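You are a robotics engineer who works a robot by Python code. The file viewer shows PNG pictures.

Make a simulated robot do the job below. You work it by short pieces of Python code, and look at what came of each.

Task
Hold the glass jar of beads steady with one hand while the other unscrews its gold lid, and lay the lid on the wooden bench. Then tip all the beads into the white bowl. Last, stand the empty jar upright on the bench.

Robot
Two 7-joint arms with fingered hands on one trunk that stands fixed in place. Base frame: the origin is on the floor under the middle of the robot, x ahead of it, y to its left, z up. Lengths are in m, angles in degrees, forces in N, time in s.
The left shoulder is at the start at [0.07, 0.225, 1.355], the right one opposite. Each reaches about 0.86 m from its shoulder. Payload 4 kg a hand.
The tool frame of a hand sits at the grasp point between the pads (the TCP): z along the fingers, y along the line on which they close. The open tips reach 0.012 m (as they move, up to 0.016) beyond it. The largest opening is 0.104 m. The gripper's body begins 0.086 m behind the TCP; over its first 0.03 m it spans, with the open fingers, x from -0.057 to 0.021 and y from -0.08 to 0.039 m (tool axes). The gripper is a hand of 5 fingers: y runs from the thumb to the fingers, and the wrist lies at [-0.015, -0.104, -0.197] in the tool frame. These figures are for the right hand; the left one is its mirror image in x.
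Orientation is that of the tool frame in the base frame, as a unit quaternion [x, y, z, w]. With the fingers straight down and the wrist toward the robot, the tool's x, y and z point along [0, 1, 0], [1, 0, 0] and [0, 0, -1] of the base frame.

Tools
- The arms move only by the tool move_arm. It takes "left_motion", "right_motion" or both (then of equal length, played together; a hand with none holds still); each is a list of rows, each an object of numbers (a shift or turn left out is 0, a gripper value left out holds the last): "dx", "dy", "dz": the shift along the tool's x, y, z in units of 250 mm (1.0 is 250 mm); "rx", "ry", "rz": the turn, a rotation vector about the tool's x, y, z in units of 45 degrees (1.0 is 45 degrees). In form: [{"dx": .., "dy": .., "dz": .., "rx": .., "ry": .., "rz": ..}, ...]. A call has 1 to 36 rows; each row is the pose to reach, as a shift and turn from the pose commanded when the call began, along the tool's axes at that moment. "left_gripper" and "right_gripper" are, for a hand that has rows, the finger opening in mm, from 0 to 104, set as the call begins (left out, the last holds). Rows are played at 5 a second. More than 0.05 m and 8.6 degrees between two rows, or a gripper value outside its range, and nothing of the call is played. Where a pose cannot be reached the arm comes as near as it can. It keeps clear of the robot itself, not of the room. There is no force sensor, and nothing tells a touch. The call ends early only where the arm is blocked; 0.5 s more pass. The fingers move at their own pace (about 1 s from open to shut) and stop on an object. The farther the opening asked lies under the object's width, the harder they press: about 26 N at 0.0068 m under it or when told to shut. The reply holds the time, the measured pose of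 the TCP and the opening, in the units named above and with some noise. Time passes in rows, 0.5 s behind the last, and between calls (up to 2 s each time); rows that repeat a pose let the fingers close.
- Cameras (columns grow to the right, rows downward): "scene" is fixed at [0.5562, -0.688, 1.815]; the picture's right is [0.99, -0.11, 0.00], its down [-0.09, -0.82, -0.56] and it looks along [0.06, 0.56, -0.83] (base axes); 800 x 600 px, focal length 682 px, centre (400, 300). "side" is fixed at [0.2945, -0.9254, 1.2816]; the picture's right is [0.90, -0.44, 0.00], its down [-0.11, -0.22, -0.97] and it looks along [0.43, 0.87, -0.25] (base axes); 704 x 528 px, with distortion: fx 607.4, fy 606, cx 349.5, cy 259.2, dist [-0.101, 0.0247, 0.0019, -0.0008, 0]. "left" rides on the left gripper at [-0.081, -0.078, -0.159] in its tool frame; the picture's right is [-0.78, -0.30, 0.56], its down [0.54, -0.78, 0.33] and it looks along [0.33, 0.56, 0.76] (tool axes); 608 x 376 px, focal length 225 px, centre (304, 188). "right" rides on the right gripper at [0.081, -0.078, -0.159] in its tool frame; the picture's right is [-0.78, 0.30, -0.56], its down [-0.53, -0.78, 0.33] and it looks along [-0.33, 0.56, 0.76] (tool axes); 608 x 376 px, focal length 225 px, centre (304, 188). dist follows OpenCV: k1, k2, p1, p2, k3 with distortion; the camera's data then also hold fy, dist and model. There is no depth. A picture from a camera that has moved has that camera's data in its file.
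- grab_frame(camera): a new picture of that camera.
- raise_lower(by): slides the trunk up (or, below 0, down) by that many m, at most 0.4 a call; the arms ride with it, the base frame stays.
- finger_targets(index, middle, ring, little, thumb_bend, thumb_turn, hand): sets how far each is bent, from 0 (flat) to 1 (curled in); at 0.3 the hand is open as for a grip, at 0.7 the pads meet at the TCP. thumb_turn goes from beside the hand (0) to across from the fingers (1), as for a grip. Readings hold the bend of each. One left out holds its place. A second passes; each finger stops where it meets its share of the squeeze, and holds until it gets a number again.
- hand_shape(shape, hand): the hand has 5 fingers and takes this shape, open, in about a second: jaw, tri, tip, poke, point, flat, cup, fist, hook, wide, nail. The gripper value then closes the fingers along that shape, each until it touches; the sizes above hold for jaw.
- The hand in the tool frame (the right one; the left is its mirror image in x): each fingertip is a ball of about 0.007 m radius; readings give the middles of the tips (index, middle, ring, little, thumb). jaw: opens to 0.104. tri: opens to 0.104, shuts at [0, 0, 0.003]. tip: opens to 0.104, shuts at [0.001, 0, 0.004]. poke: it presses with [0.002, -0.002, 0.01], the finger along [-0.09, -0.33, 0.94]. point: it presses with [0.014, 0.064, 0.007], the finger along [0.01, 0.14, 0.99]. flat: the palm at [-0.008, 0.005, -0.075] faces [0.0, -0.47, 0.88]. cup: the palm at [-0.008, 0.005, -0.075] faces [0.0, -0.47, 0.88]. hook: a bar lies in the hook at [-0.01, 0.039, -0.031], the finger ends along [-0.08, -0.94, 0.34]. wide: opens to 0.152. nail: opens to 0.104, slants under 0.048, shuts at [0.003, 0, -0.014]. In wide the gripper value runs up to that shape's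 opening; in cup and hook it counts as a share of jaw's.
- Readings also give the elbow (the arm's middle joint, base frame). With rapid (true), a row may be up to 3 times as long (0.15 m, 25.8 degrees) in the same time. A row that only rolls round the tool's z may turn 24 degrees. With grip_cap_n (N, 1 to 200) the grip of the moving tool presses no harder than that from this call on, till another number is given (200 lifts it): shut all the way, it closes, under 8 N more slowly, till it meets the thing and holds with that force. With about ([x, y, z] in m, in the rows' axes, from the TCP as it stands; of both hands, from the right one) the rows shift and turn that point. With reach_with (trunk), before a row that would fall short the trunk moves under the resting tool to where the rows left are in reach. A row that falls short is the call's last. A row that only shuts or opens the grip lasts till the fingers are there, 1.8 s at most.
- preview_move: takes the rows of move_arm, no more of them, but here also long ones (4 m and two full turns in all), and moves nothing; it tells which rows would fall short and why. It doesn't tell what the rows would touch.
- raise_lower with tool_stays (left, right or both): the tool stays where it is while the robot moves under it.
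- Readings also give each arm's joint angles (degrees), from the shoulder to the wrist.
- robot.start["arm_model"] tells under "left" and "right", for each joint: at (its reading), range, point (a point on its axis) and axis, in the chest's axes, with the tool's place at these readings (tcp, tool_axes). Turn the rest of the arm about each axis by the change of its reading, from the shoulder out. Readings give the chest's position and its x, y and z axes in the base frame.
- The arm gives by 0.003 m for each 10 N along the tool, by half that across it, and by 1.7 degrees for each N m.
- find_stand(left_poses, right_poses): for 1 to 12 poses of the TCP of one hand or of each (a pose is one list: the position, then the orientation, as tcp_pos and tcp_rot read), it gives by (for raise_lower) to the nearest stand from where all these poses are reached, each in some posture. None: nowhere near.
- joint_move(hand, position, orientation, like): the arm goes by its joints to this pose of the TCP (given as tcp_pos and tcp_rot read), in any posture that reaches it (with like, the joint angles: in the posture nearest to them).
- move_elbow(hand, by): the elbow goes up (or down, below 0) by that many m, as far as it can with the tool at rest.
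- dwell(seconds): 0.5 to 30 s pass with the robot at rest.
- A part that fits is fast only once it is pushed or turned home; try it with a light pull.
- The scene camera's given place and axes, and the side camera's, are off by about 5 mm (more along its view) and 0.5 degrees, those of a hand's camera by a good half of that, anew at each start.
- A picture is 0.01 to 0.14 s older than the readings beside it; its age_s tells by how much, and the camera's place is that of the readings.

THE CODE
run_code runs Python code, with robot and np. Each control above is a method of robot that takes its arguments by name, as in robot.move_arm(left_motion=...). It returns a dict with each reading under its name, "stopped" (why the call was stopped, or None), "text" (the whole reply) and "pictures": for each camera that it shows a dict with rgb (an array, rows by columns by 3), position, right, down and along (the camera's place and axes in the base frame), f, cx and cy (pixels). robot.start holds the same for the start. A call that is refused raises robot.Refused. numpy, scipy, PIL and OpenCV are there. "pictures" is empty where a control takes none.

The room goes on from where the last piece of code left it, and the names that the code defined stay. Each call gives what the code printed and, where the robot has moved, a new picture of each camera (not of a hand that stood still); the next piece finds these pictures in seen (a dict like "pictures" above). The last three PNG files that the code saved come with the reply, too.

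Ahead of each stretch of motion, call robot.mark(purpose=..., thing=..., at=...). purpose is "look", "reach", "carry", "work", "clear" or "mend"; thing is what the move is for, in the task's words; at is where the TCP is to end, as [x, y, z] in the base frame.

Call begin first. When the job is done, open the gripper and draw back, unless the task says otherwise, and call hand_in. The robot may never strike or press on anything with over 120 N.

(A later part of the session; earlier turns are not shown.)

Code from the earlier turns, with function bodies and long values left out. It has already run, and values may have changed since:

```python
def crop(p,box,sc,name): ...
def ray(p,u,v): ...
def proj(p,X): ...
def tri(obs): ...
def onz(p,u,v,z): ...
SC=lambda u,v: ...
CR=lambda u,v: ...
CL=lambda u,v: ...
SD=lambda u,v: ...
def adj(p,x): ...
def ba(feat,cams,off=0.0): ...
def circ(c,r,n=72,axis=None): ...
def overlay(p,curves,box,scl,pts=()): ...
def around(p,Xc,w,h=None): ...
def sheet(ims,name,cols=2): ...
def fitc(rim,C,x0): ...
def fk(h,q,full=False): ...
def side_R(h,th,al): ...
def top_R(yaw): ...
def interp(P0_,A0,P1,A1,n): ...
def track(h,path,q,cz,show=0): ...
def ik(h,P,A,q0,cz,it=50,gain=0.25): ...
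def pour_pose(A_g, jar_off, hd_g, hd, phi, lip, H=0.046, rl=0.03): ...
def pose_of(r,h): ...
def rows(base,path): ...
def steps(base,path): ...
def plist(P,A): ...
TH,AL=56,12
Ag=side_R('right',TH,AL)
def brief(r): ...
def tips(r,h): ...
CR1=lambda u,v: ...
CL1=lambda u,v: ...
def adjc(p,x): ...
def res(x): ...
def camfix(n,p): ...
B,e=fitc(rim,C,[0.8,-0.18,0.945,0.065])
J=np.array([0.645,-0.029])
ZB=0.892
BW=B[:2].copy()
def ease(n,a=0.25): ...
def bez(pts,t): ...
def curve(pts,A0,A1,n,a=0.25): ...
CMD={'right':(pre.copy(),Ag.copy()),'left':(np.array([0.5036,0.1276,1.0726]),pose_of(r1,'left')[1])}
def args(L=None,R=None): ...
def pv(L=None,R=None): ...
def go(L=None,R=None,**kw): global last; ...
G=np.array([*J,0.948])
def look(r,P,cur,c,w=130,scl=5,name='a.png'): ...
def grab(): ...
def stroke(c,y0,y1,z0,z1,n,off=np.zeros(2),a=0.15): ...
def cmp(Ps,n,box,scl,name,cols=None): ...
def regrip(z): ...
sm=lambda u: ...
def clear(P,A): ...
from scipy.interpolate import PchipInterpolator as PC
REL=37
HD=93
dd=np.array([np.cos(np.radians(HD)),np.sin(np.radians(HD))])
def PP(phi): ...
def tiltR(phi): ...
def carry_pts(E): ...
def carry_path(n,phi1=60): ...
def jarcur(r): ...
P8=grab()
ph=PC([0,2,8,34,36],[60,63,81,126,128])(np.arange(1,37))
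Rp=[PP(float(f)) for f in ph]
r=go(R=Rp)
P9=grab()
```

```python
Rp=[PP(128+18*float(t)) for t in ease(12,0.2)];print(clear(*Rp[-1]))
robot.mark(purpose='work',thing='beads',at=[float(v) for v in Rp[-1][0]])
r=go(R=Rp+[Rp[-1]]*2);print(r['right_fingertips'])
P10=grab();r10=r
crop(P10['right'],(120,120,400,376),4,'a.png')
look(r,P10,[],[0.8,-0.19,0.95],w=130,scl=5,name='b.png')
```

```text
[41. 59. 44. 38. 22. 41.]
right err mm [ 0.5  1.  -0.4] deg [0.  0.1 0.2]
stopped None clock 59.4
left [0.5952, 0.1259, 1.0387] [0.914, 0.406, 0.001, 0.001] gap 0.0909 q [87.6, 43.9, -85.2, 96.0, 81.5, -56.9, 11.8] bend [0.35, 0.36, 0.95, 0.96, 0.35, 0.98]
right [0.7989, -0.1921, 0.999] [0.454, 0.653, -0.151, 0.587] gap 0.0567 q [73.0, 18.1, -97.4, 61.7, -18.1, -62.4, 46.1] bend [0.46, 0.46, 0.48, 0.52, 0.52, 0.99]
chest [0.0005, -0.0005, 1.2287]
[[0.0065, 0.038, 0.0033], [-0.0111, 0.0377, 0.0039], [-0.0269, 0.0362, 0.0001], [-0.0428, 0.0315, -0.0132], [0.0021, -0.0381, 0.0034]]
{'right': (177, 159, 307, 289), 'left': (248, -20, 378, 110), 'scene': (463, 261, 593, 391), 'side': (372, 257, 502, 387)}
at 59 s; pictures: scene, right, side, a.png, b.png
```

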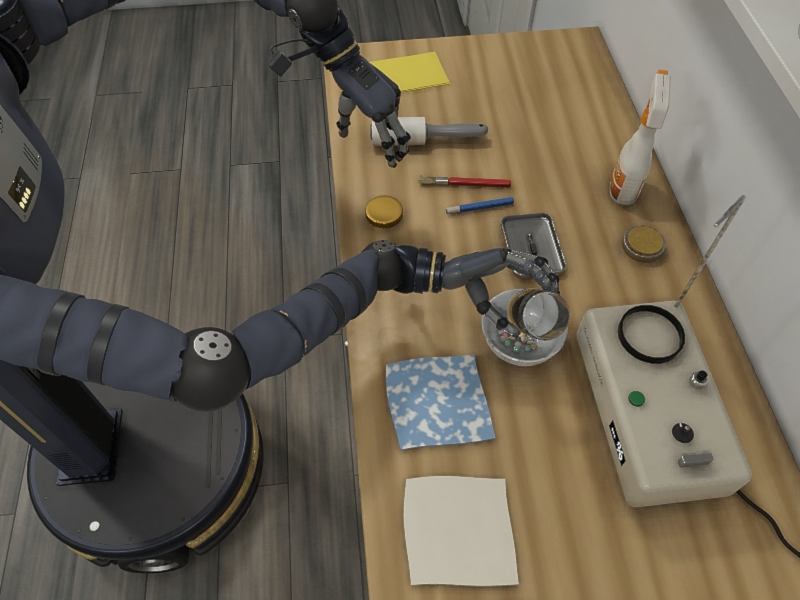

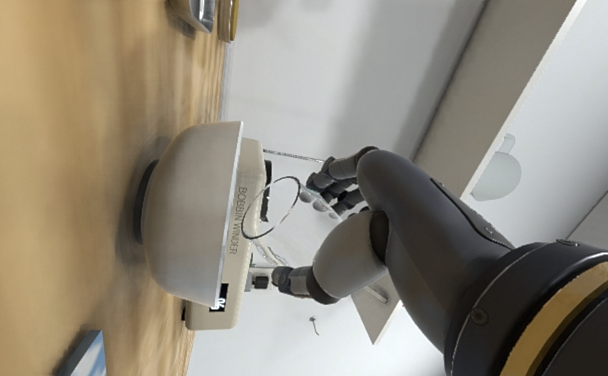

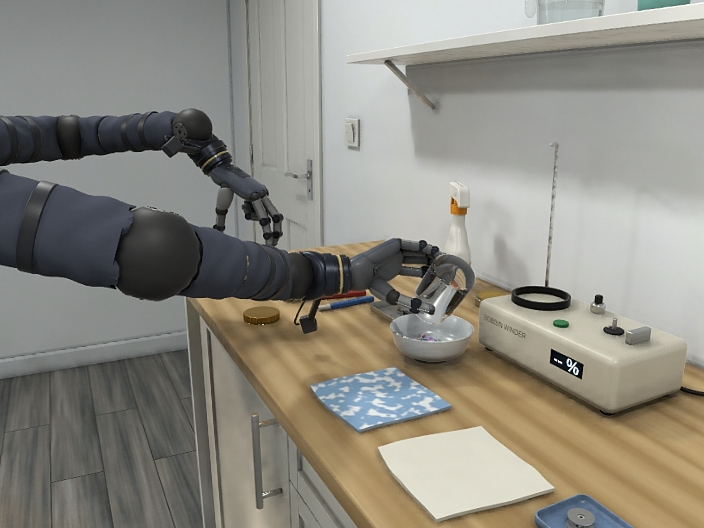

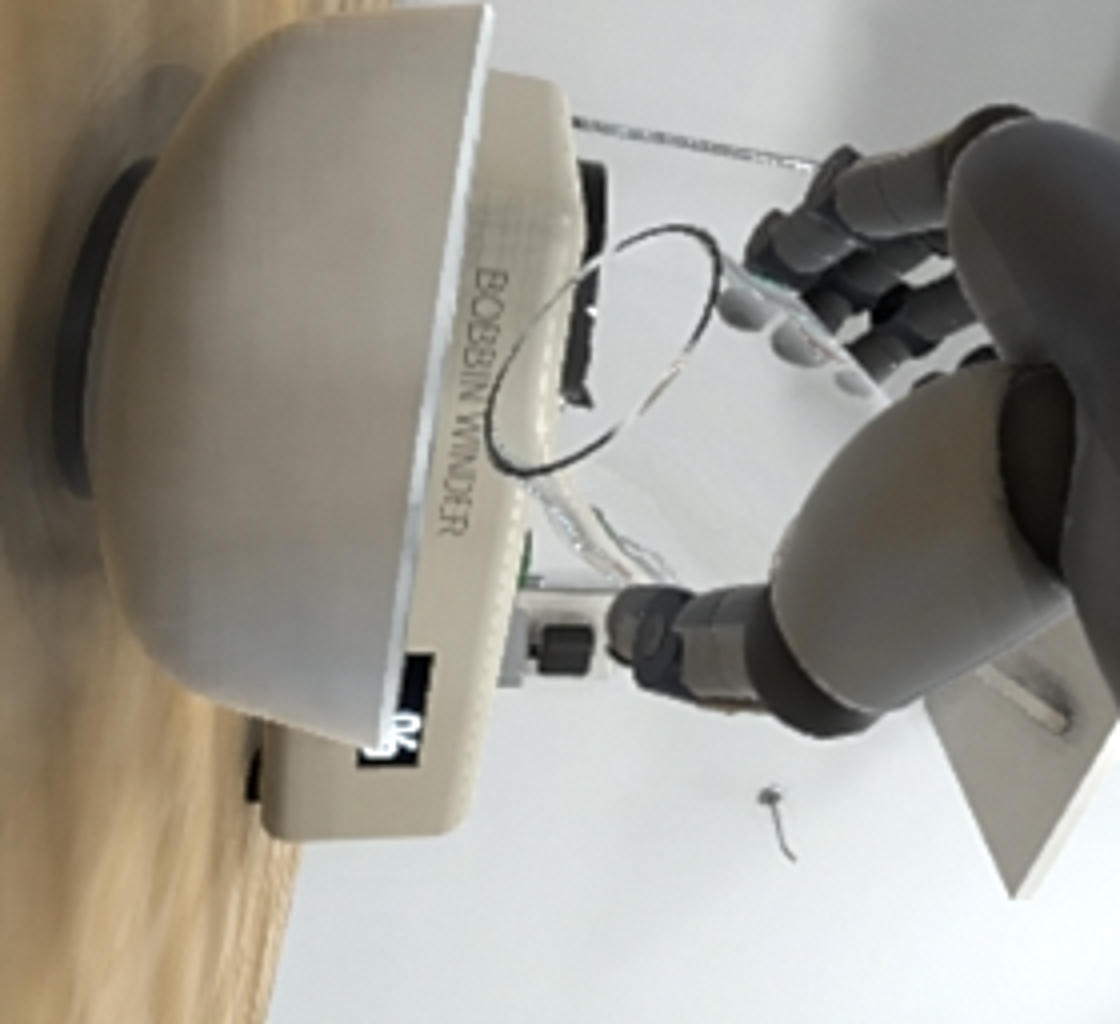

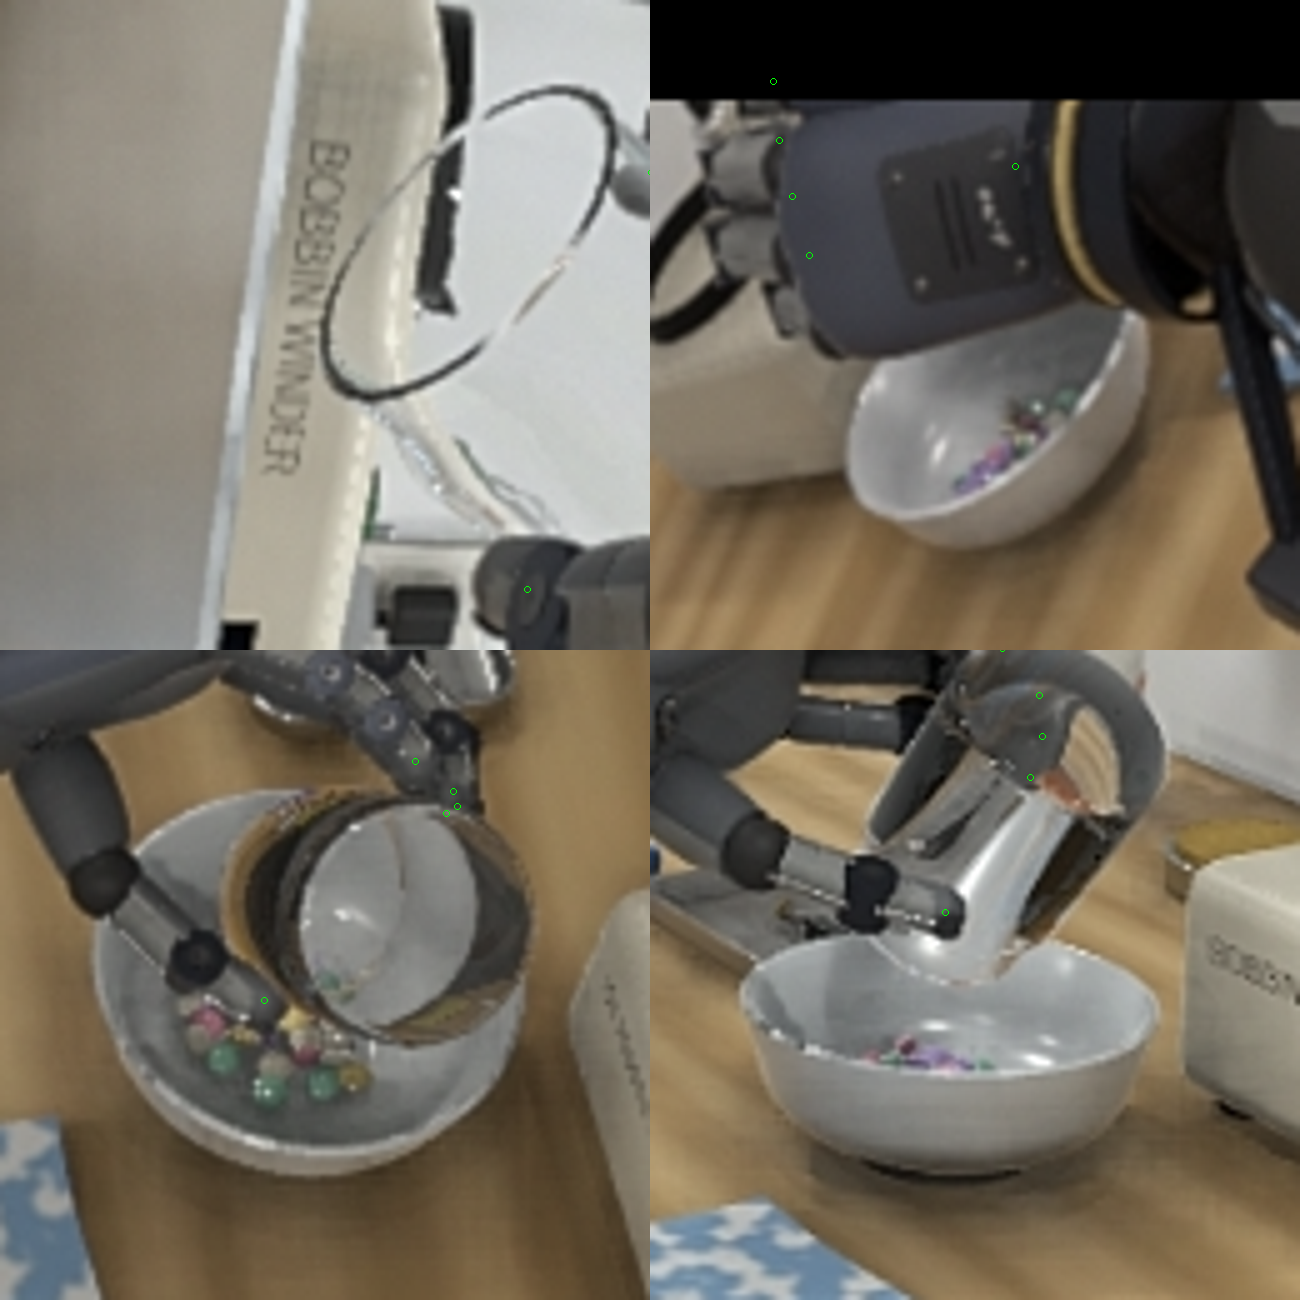

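```python
n=33;c0=CMD['right'];GD=G-[0,0,0.0005]
pts=[c0[0],c0[0]+[-0.005,-0.005,0.05],[0.76,-0.18,1.07],[0.665,-0.075,1.08],[*J,1.03],[*J,0.975],GD]
ts=ease(n,0.22);fe=np.r_[ease(24,0.22),np.ones(n-24)]
def tR(phi):return pour_pose(Ag,np.zeros(3),TH+REL,HD,phi,[0,0,0])[1]
Rp=[(bez(pts,t),tR(146*(1-f))) for t,f in zip(ts,fe)]
for (P,A),f in zip(Rp,fe):print(P.round(3),round(146*(1-f)),clear(P,A))
pv(R=Rp)
```

```text
[ 0.798 -0.193  1.   ] 145 [42. 60. 44. 39. 24. 41.]
[ 0.798 -0.193  1.003] 143 [43. 62. 45. 40. 31. 43.]
[ 0.797 -0.194  1.006] 139 [46. 66. 46. 43. 43. 46.]
[ 0.796 -0.194  1.011] 134 [49. 71. 49. 48. 59. 52.]
[ 0.794 -0.193  1.018] 128 [53. 79. 53. 52. 80. 59.]
[ 0.791 -0.192  1.024] 120 [ 58.  88.  59.  57. 102.  67.]
[ 0.786 -0.189  1.032] 112 [ 62.  98.  67.  62. 108.  77.]
[ 0.78  -0.184  1.039] 104 [ 67. 108.  77.  67. 114.  88.]
[ 0.772 -0.178  1.045] 96 [ 73. 117.  88.  71. 119.  99.]
[ 0.762 -0.17   1.049] 89 [ 75. 123.  96.  75. 123. 110.]
[ 0.753 -0.16   1.053] 81 [ 71. 119. 102.  80. 127. 120.]
[ 0.742 -0.15   1.055] 73 [ 67. 115. 110.  86. 130. 127.]
[ 0.731 -0.139  1.056] 65 [ 62. 110. 118.  94. 132. 133.]
[ 0.72  -0.127  1.056] 57 [ 59. 106. 126. 103. 134. 139.]
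[ 0.71  -0.115  1.055] 50 [ 59. 101. 136. 105. 134. 146.]
[ 0.699 -0.103  1.052] 42 [ 62.  96. 147.  98. 134. 153.]
[ 0.69  -0.091  1.048] 34 [ 66.  91. 159.  91. 132. 161.]
[ 0.681 -0.08   1.043] 26 [ 70.  86. 171.  86. 122. 167.]
[ 0.673 -0.07   1.036] 18 [ 75.  81. 184.  82. 109. 174.]
[ 0.666 -0.061  1.029] 12 [ 81.  75. 197.  82.  97. 181.]
[ 0.66  -0.053  1.021] 7 [ 89.  70. 208.  82.  85. 188.]
[ 0.656 -0.046  1.012] 3 [ 97.  63. 217.  82.  74. 194.]
[ 0.652 -0.04   1.003] 1 [103.  55. 224.  81.  63. 200.]
[ 0.649 -0.036  0.994] 0 [109.  46. 229.  81.  53. 204.]
[ 0.647 -0.033  0.984] 0 [112.  36. 232.  81.  43. 206.]
[ 0.646 -0.031  0.975] 0 [115.  27. 234.  81.  34. 208.]
[ 0.645 -0.03   0.967] 0 [116.  19. 236.  81.  26. 208.]
[ 0.645 -0.029  0.96 ] 0 [116.  12. 236.  81.  19. 209.]
[ 0.645 -0.029  0.955] 0 [117.   7. 236.  82.  14. 209.]
[ 0.645 -0.029  0.952] 0 [117.   4. 236.  82.  11. 209.]
[ 0.645 -0.029  0.949] 0 [117.   1. 236.  82.   9. 209.]
[ 0.645 -0.029  0.948] 0 [117.  -0. 236.  82.   7. 209.]
[ 0.645 -0.029  0.948] 0 [117.  -1. 236.  82.   7. 209.]
[(np.float64(0.0161), np.float64(7.8))]
every row is in reach
right fingertips at the last pose, as now bent (base frame): [[0.679, -0.046, 0.952], [0.678, -0.049, 0.936], [0.672, -0.054, 0.921], [0.66, -0.064, 0.908], [0.615, -0.005, 0.949]]
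at 59 s; pictures: scene, side
```

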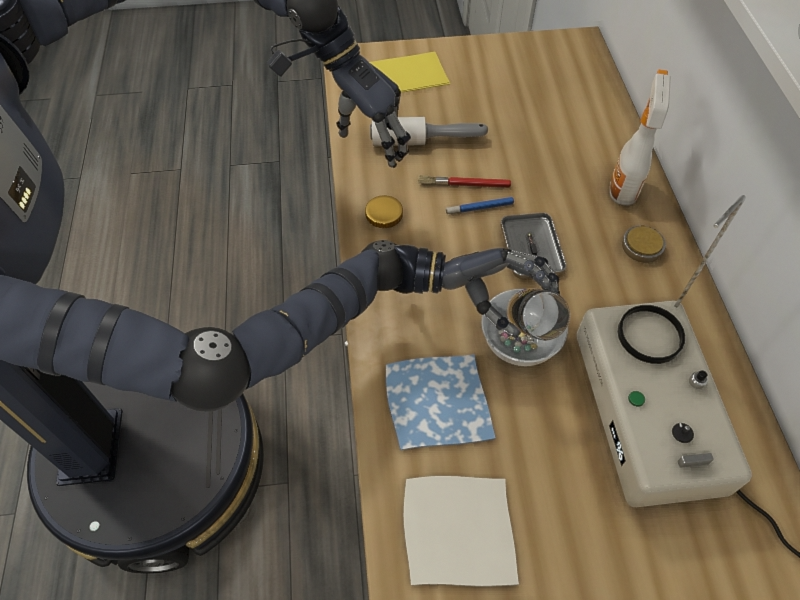

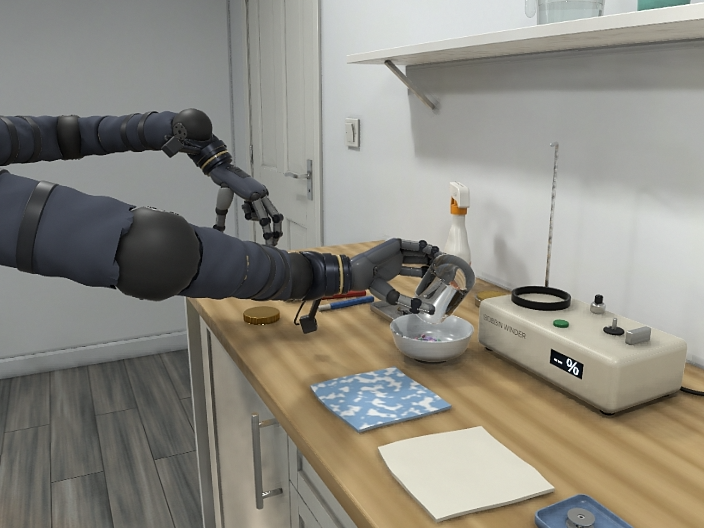

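```python
robot.mark(purpose='carry',thing='empty jar',at=[float(v) for v in GD])
r=go(R=Rp);print(r['right_fingertips'])
P11=grab();r11=r
cur=[circ([*J,0.986],0.029),circ([*J,ZB+0.002],0.033)]
look(r,P11,cur,[*J,0.95],w=130,scl=5,name='a.png')
crop(P11['scene'],(340,180,620,460),4,'b.png')
```

```text
right err mm [0.5 0.4 0.8] deg [-0.  -0.2 -0.1]
stopped None clock 66.2
left [0.5948, 0.126, 1.039] [0.914, 0.406, 0.001, 0.001] gap 0.0909 q [87.9, 43.9, -85.0, 96.0, 81.8, -57.2, 11.8] bend [0.35, 0.36, 0.95, 0.96, 0.35, 0.98]
right [0.6455, -0.0286, 0.9483] [0.685, 0.365, 0.557, -0.294] gap 0.0567 q [24.9, 21.8, -43.9, 94.6, -22.3, -29.8, 137.9] bend [0.46, 0.46, 0.48, 0.52, 0.52, 0.99]
chest [0.0005, 0.0009, 1.2254]
[[0.0065, 0.038, 0.0033], [-0.0111, 0.0377, 0.0039], [-0.0269, 0.0362, 0.0001], [-0.0428, 0.0315, -0.0132], [0.0021, -0.0381, 0.0034]]
{'right': (236, 166, 366, 296), 'left': (291, 57, 421, 187), 'scene': (346, 185, 476, 315), 'side': (238, 241, 368, 371)}
at 66 s; pictures: scene, right, side, a.png, b.png
```

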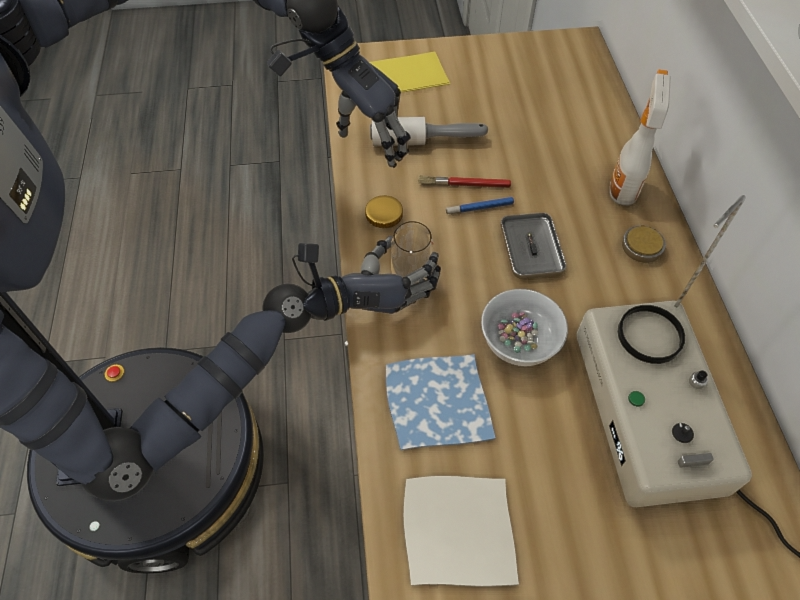

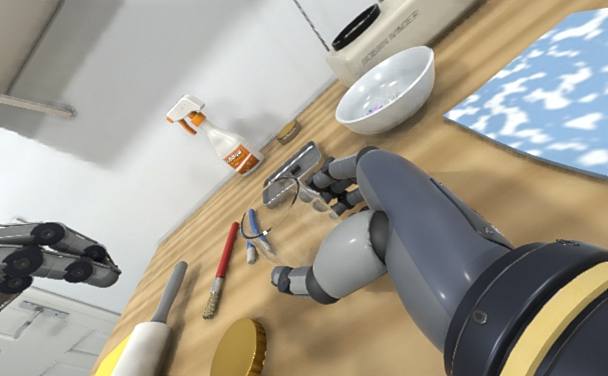

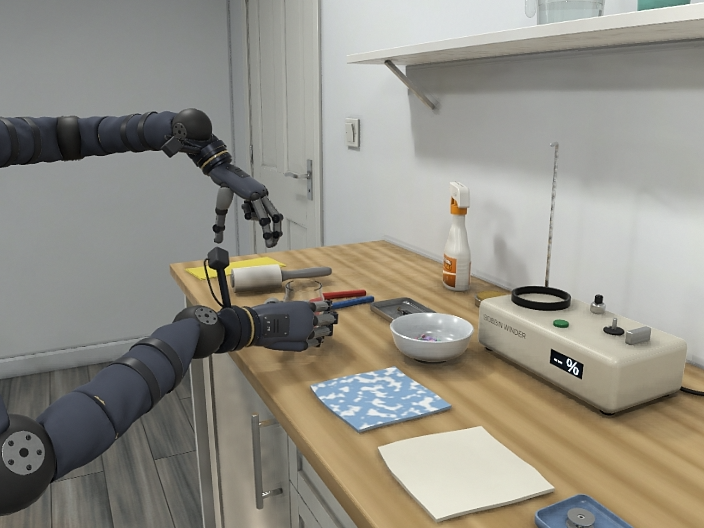

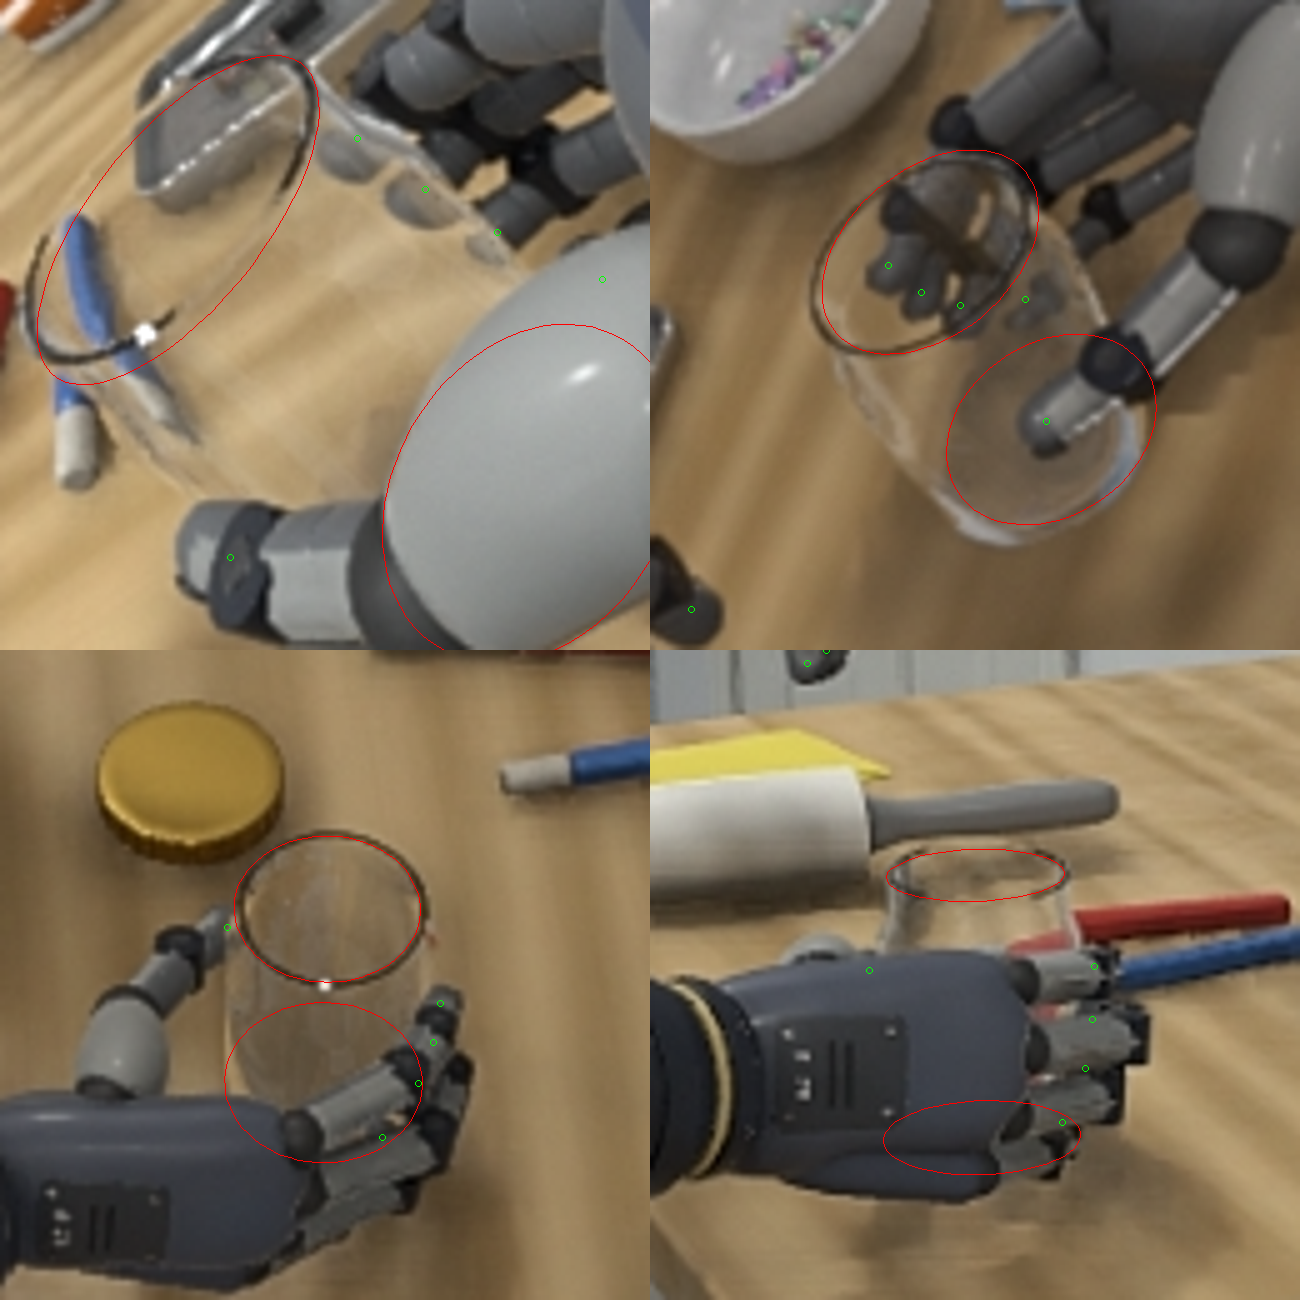

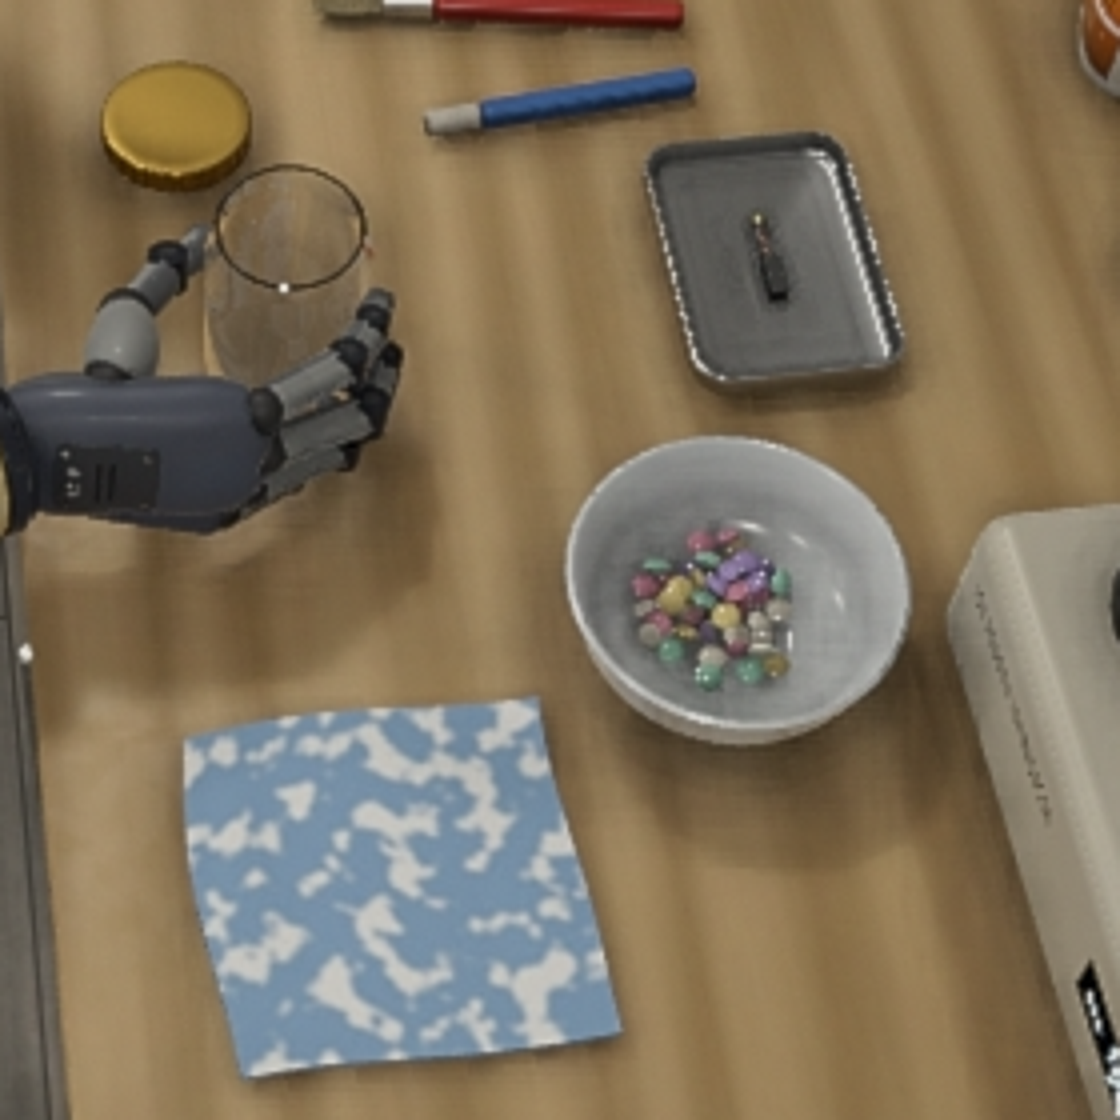

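```python
c0=CMD['right'];E=G-0.14*Ag[:,2]+[0,0,0.05]
robot.mark(purpose='clear',thing='empty jar',at=[float(v) for v in E])
Rp=[c0]*3+curve([c0[0],c0[0]-0.08*Ag[:,2],E],Ag,Ag,10,a=0.3)
r=go(R=Rp,right_gripper=104)
P12=grab()
crop(P12['scene'],(330,150,630,450),4,'a.png')
crop(P12['side'],(230,250,490,400),5,'b.png')
crop(P12['left'],(260,0,460,270),4,'c.png')
```

```text
right err mm [-0.6  0.8  0.9] deg [ 0.  -0.1 -0.1]
stopped None clock 70.3
left [0.5949, 0.1259, 1.0388] [0.914, 0.406, 0.001, 0.001] gap 0.0909 q [87.9, 43.9, -85.0, 96.0, 81.7, -57.1, 11.8] bend [0.35, 0.36, 0.95, 0.96, 0.35, 0.98]
right [0.5678, -0.1417, 1.028] [0.686, 0.365, 0.557, -0.295] gap 0.103 q [18.0, 48.7, -37.5, 121.5, -8.3, -35.4, 140.9] bend [0.31, 0.3, 0.3, 0.33, 0.3, 0.97]
chest [0.0007, 0.0008, 1.2258]
at 70 s; pictures: scene, right, side, a.png, b.png, c.png
```

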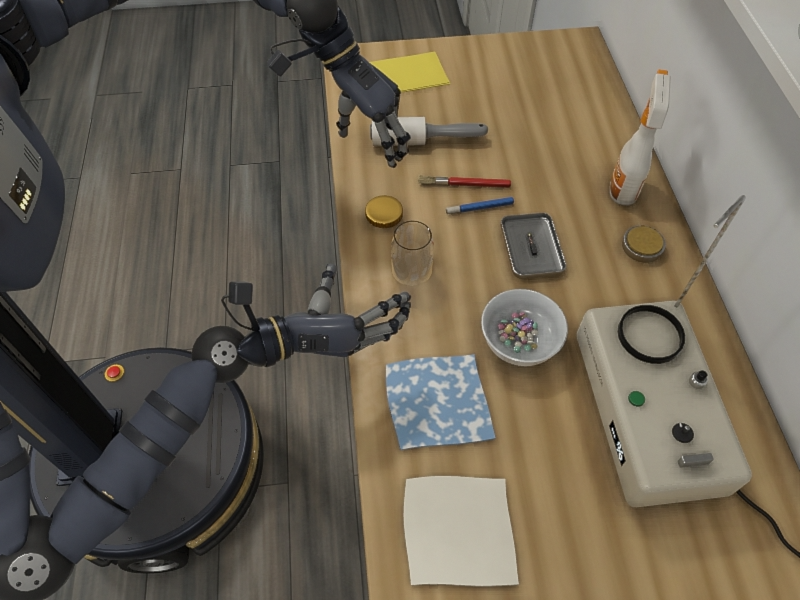

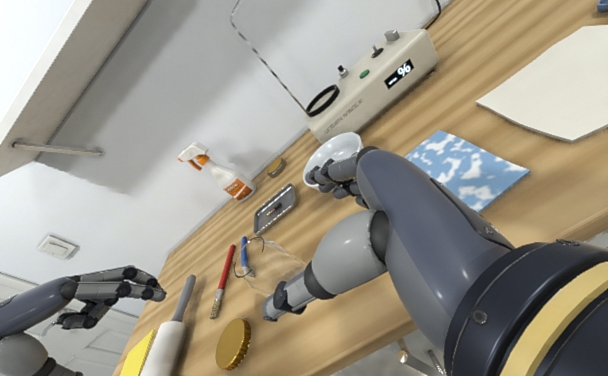

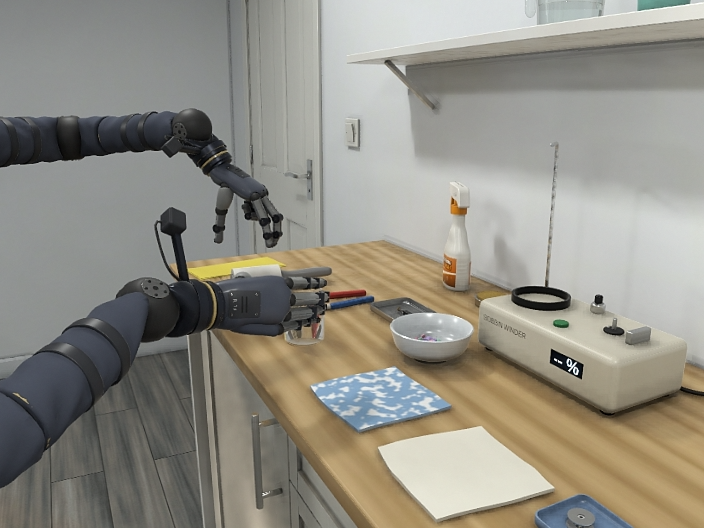

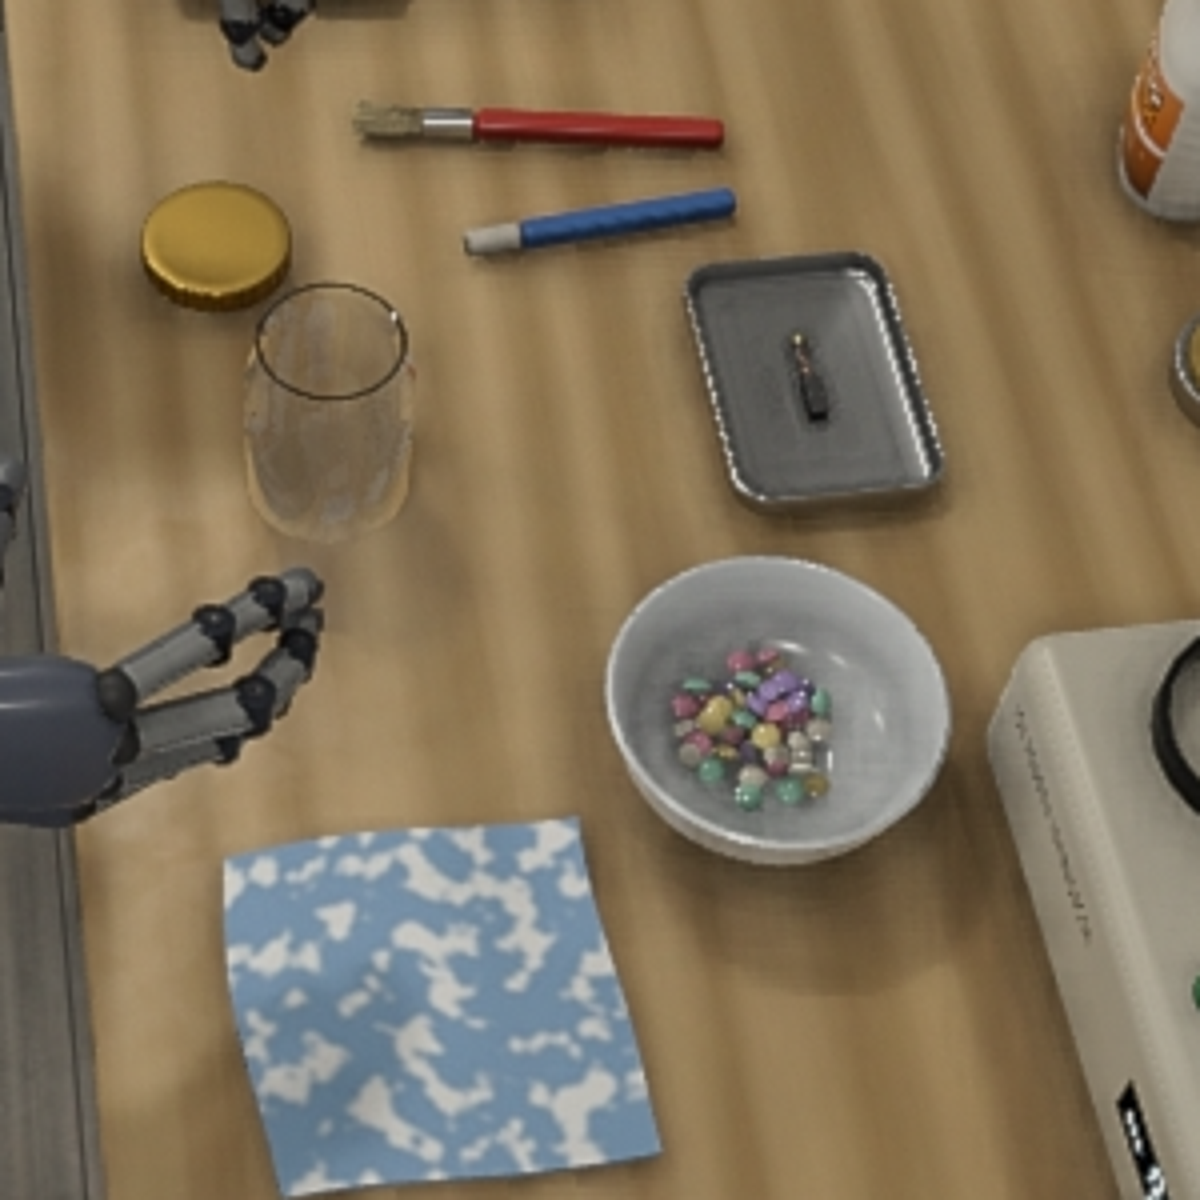

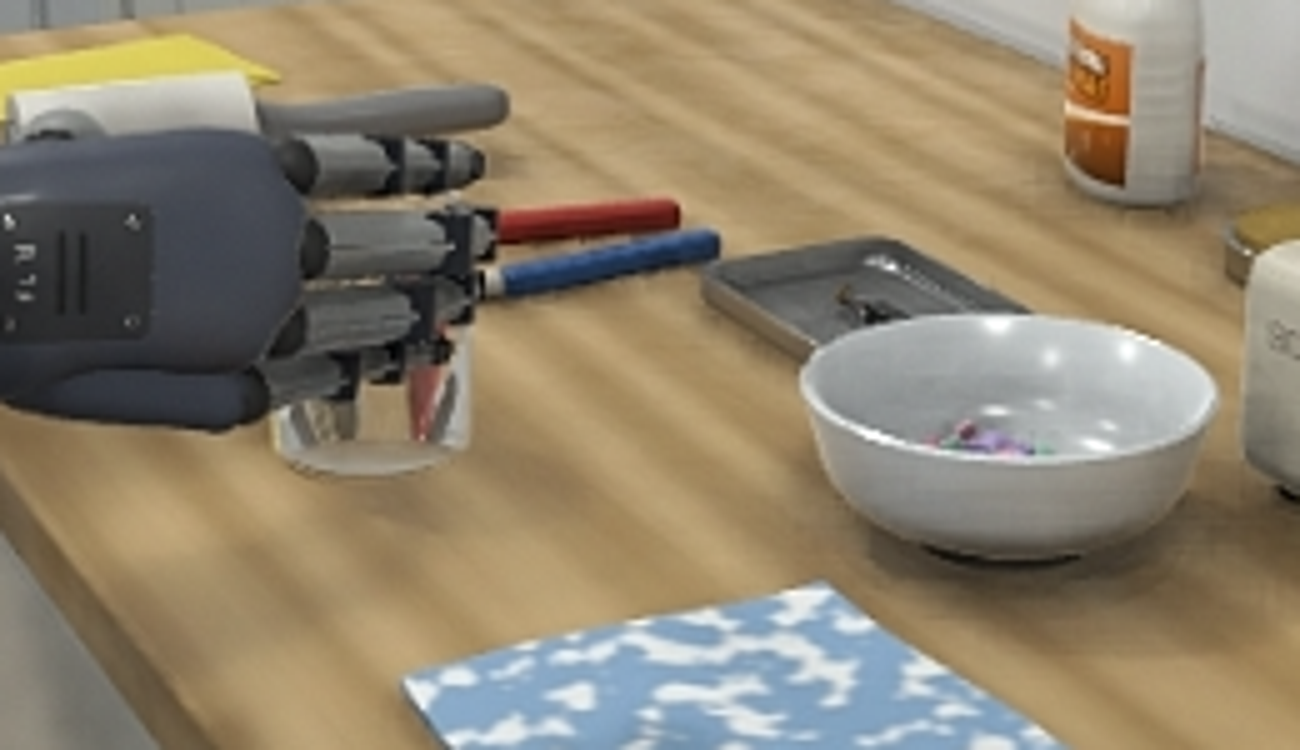

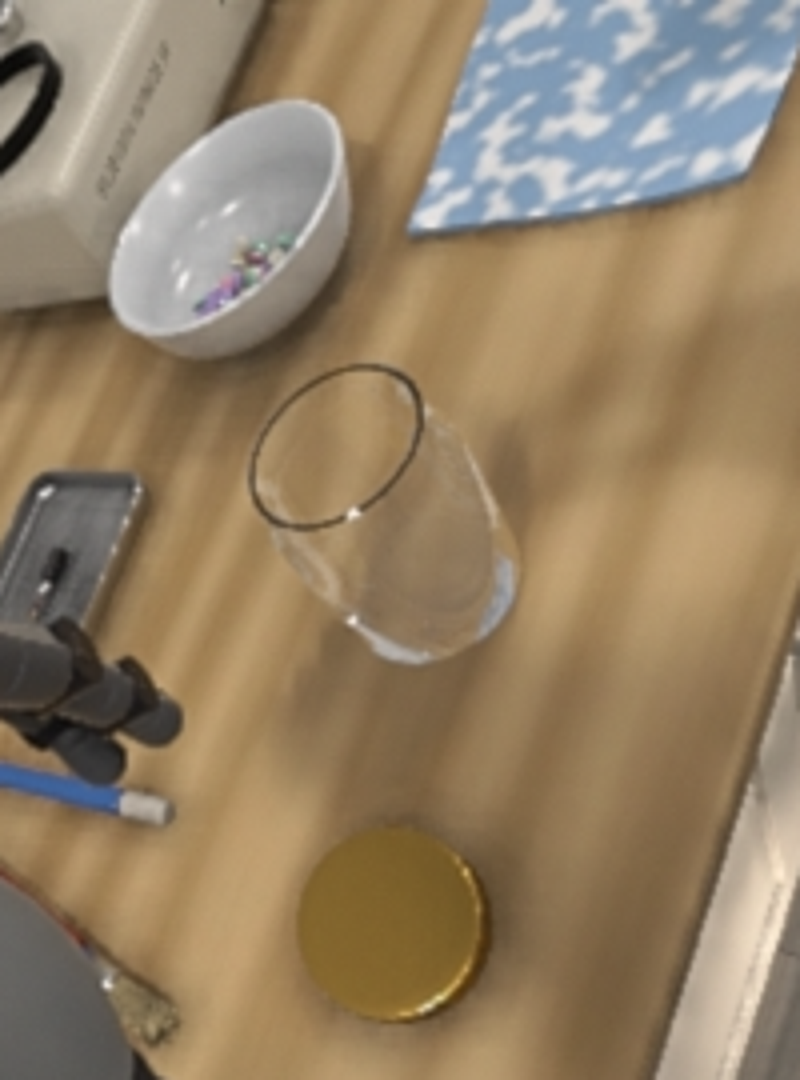

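Request:
hand_in()

```text
Handed in.
```

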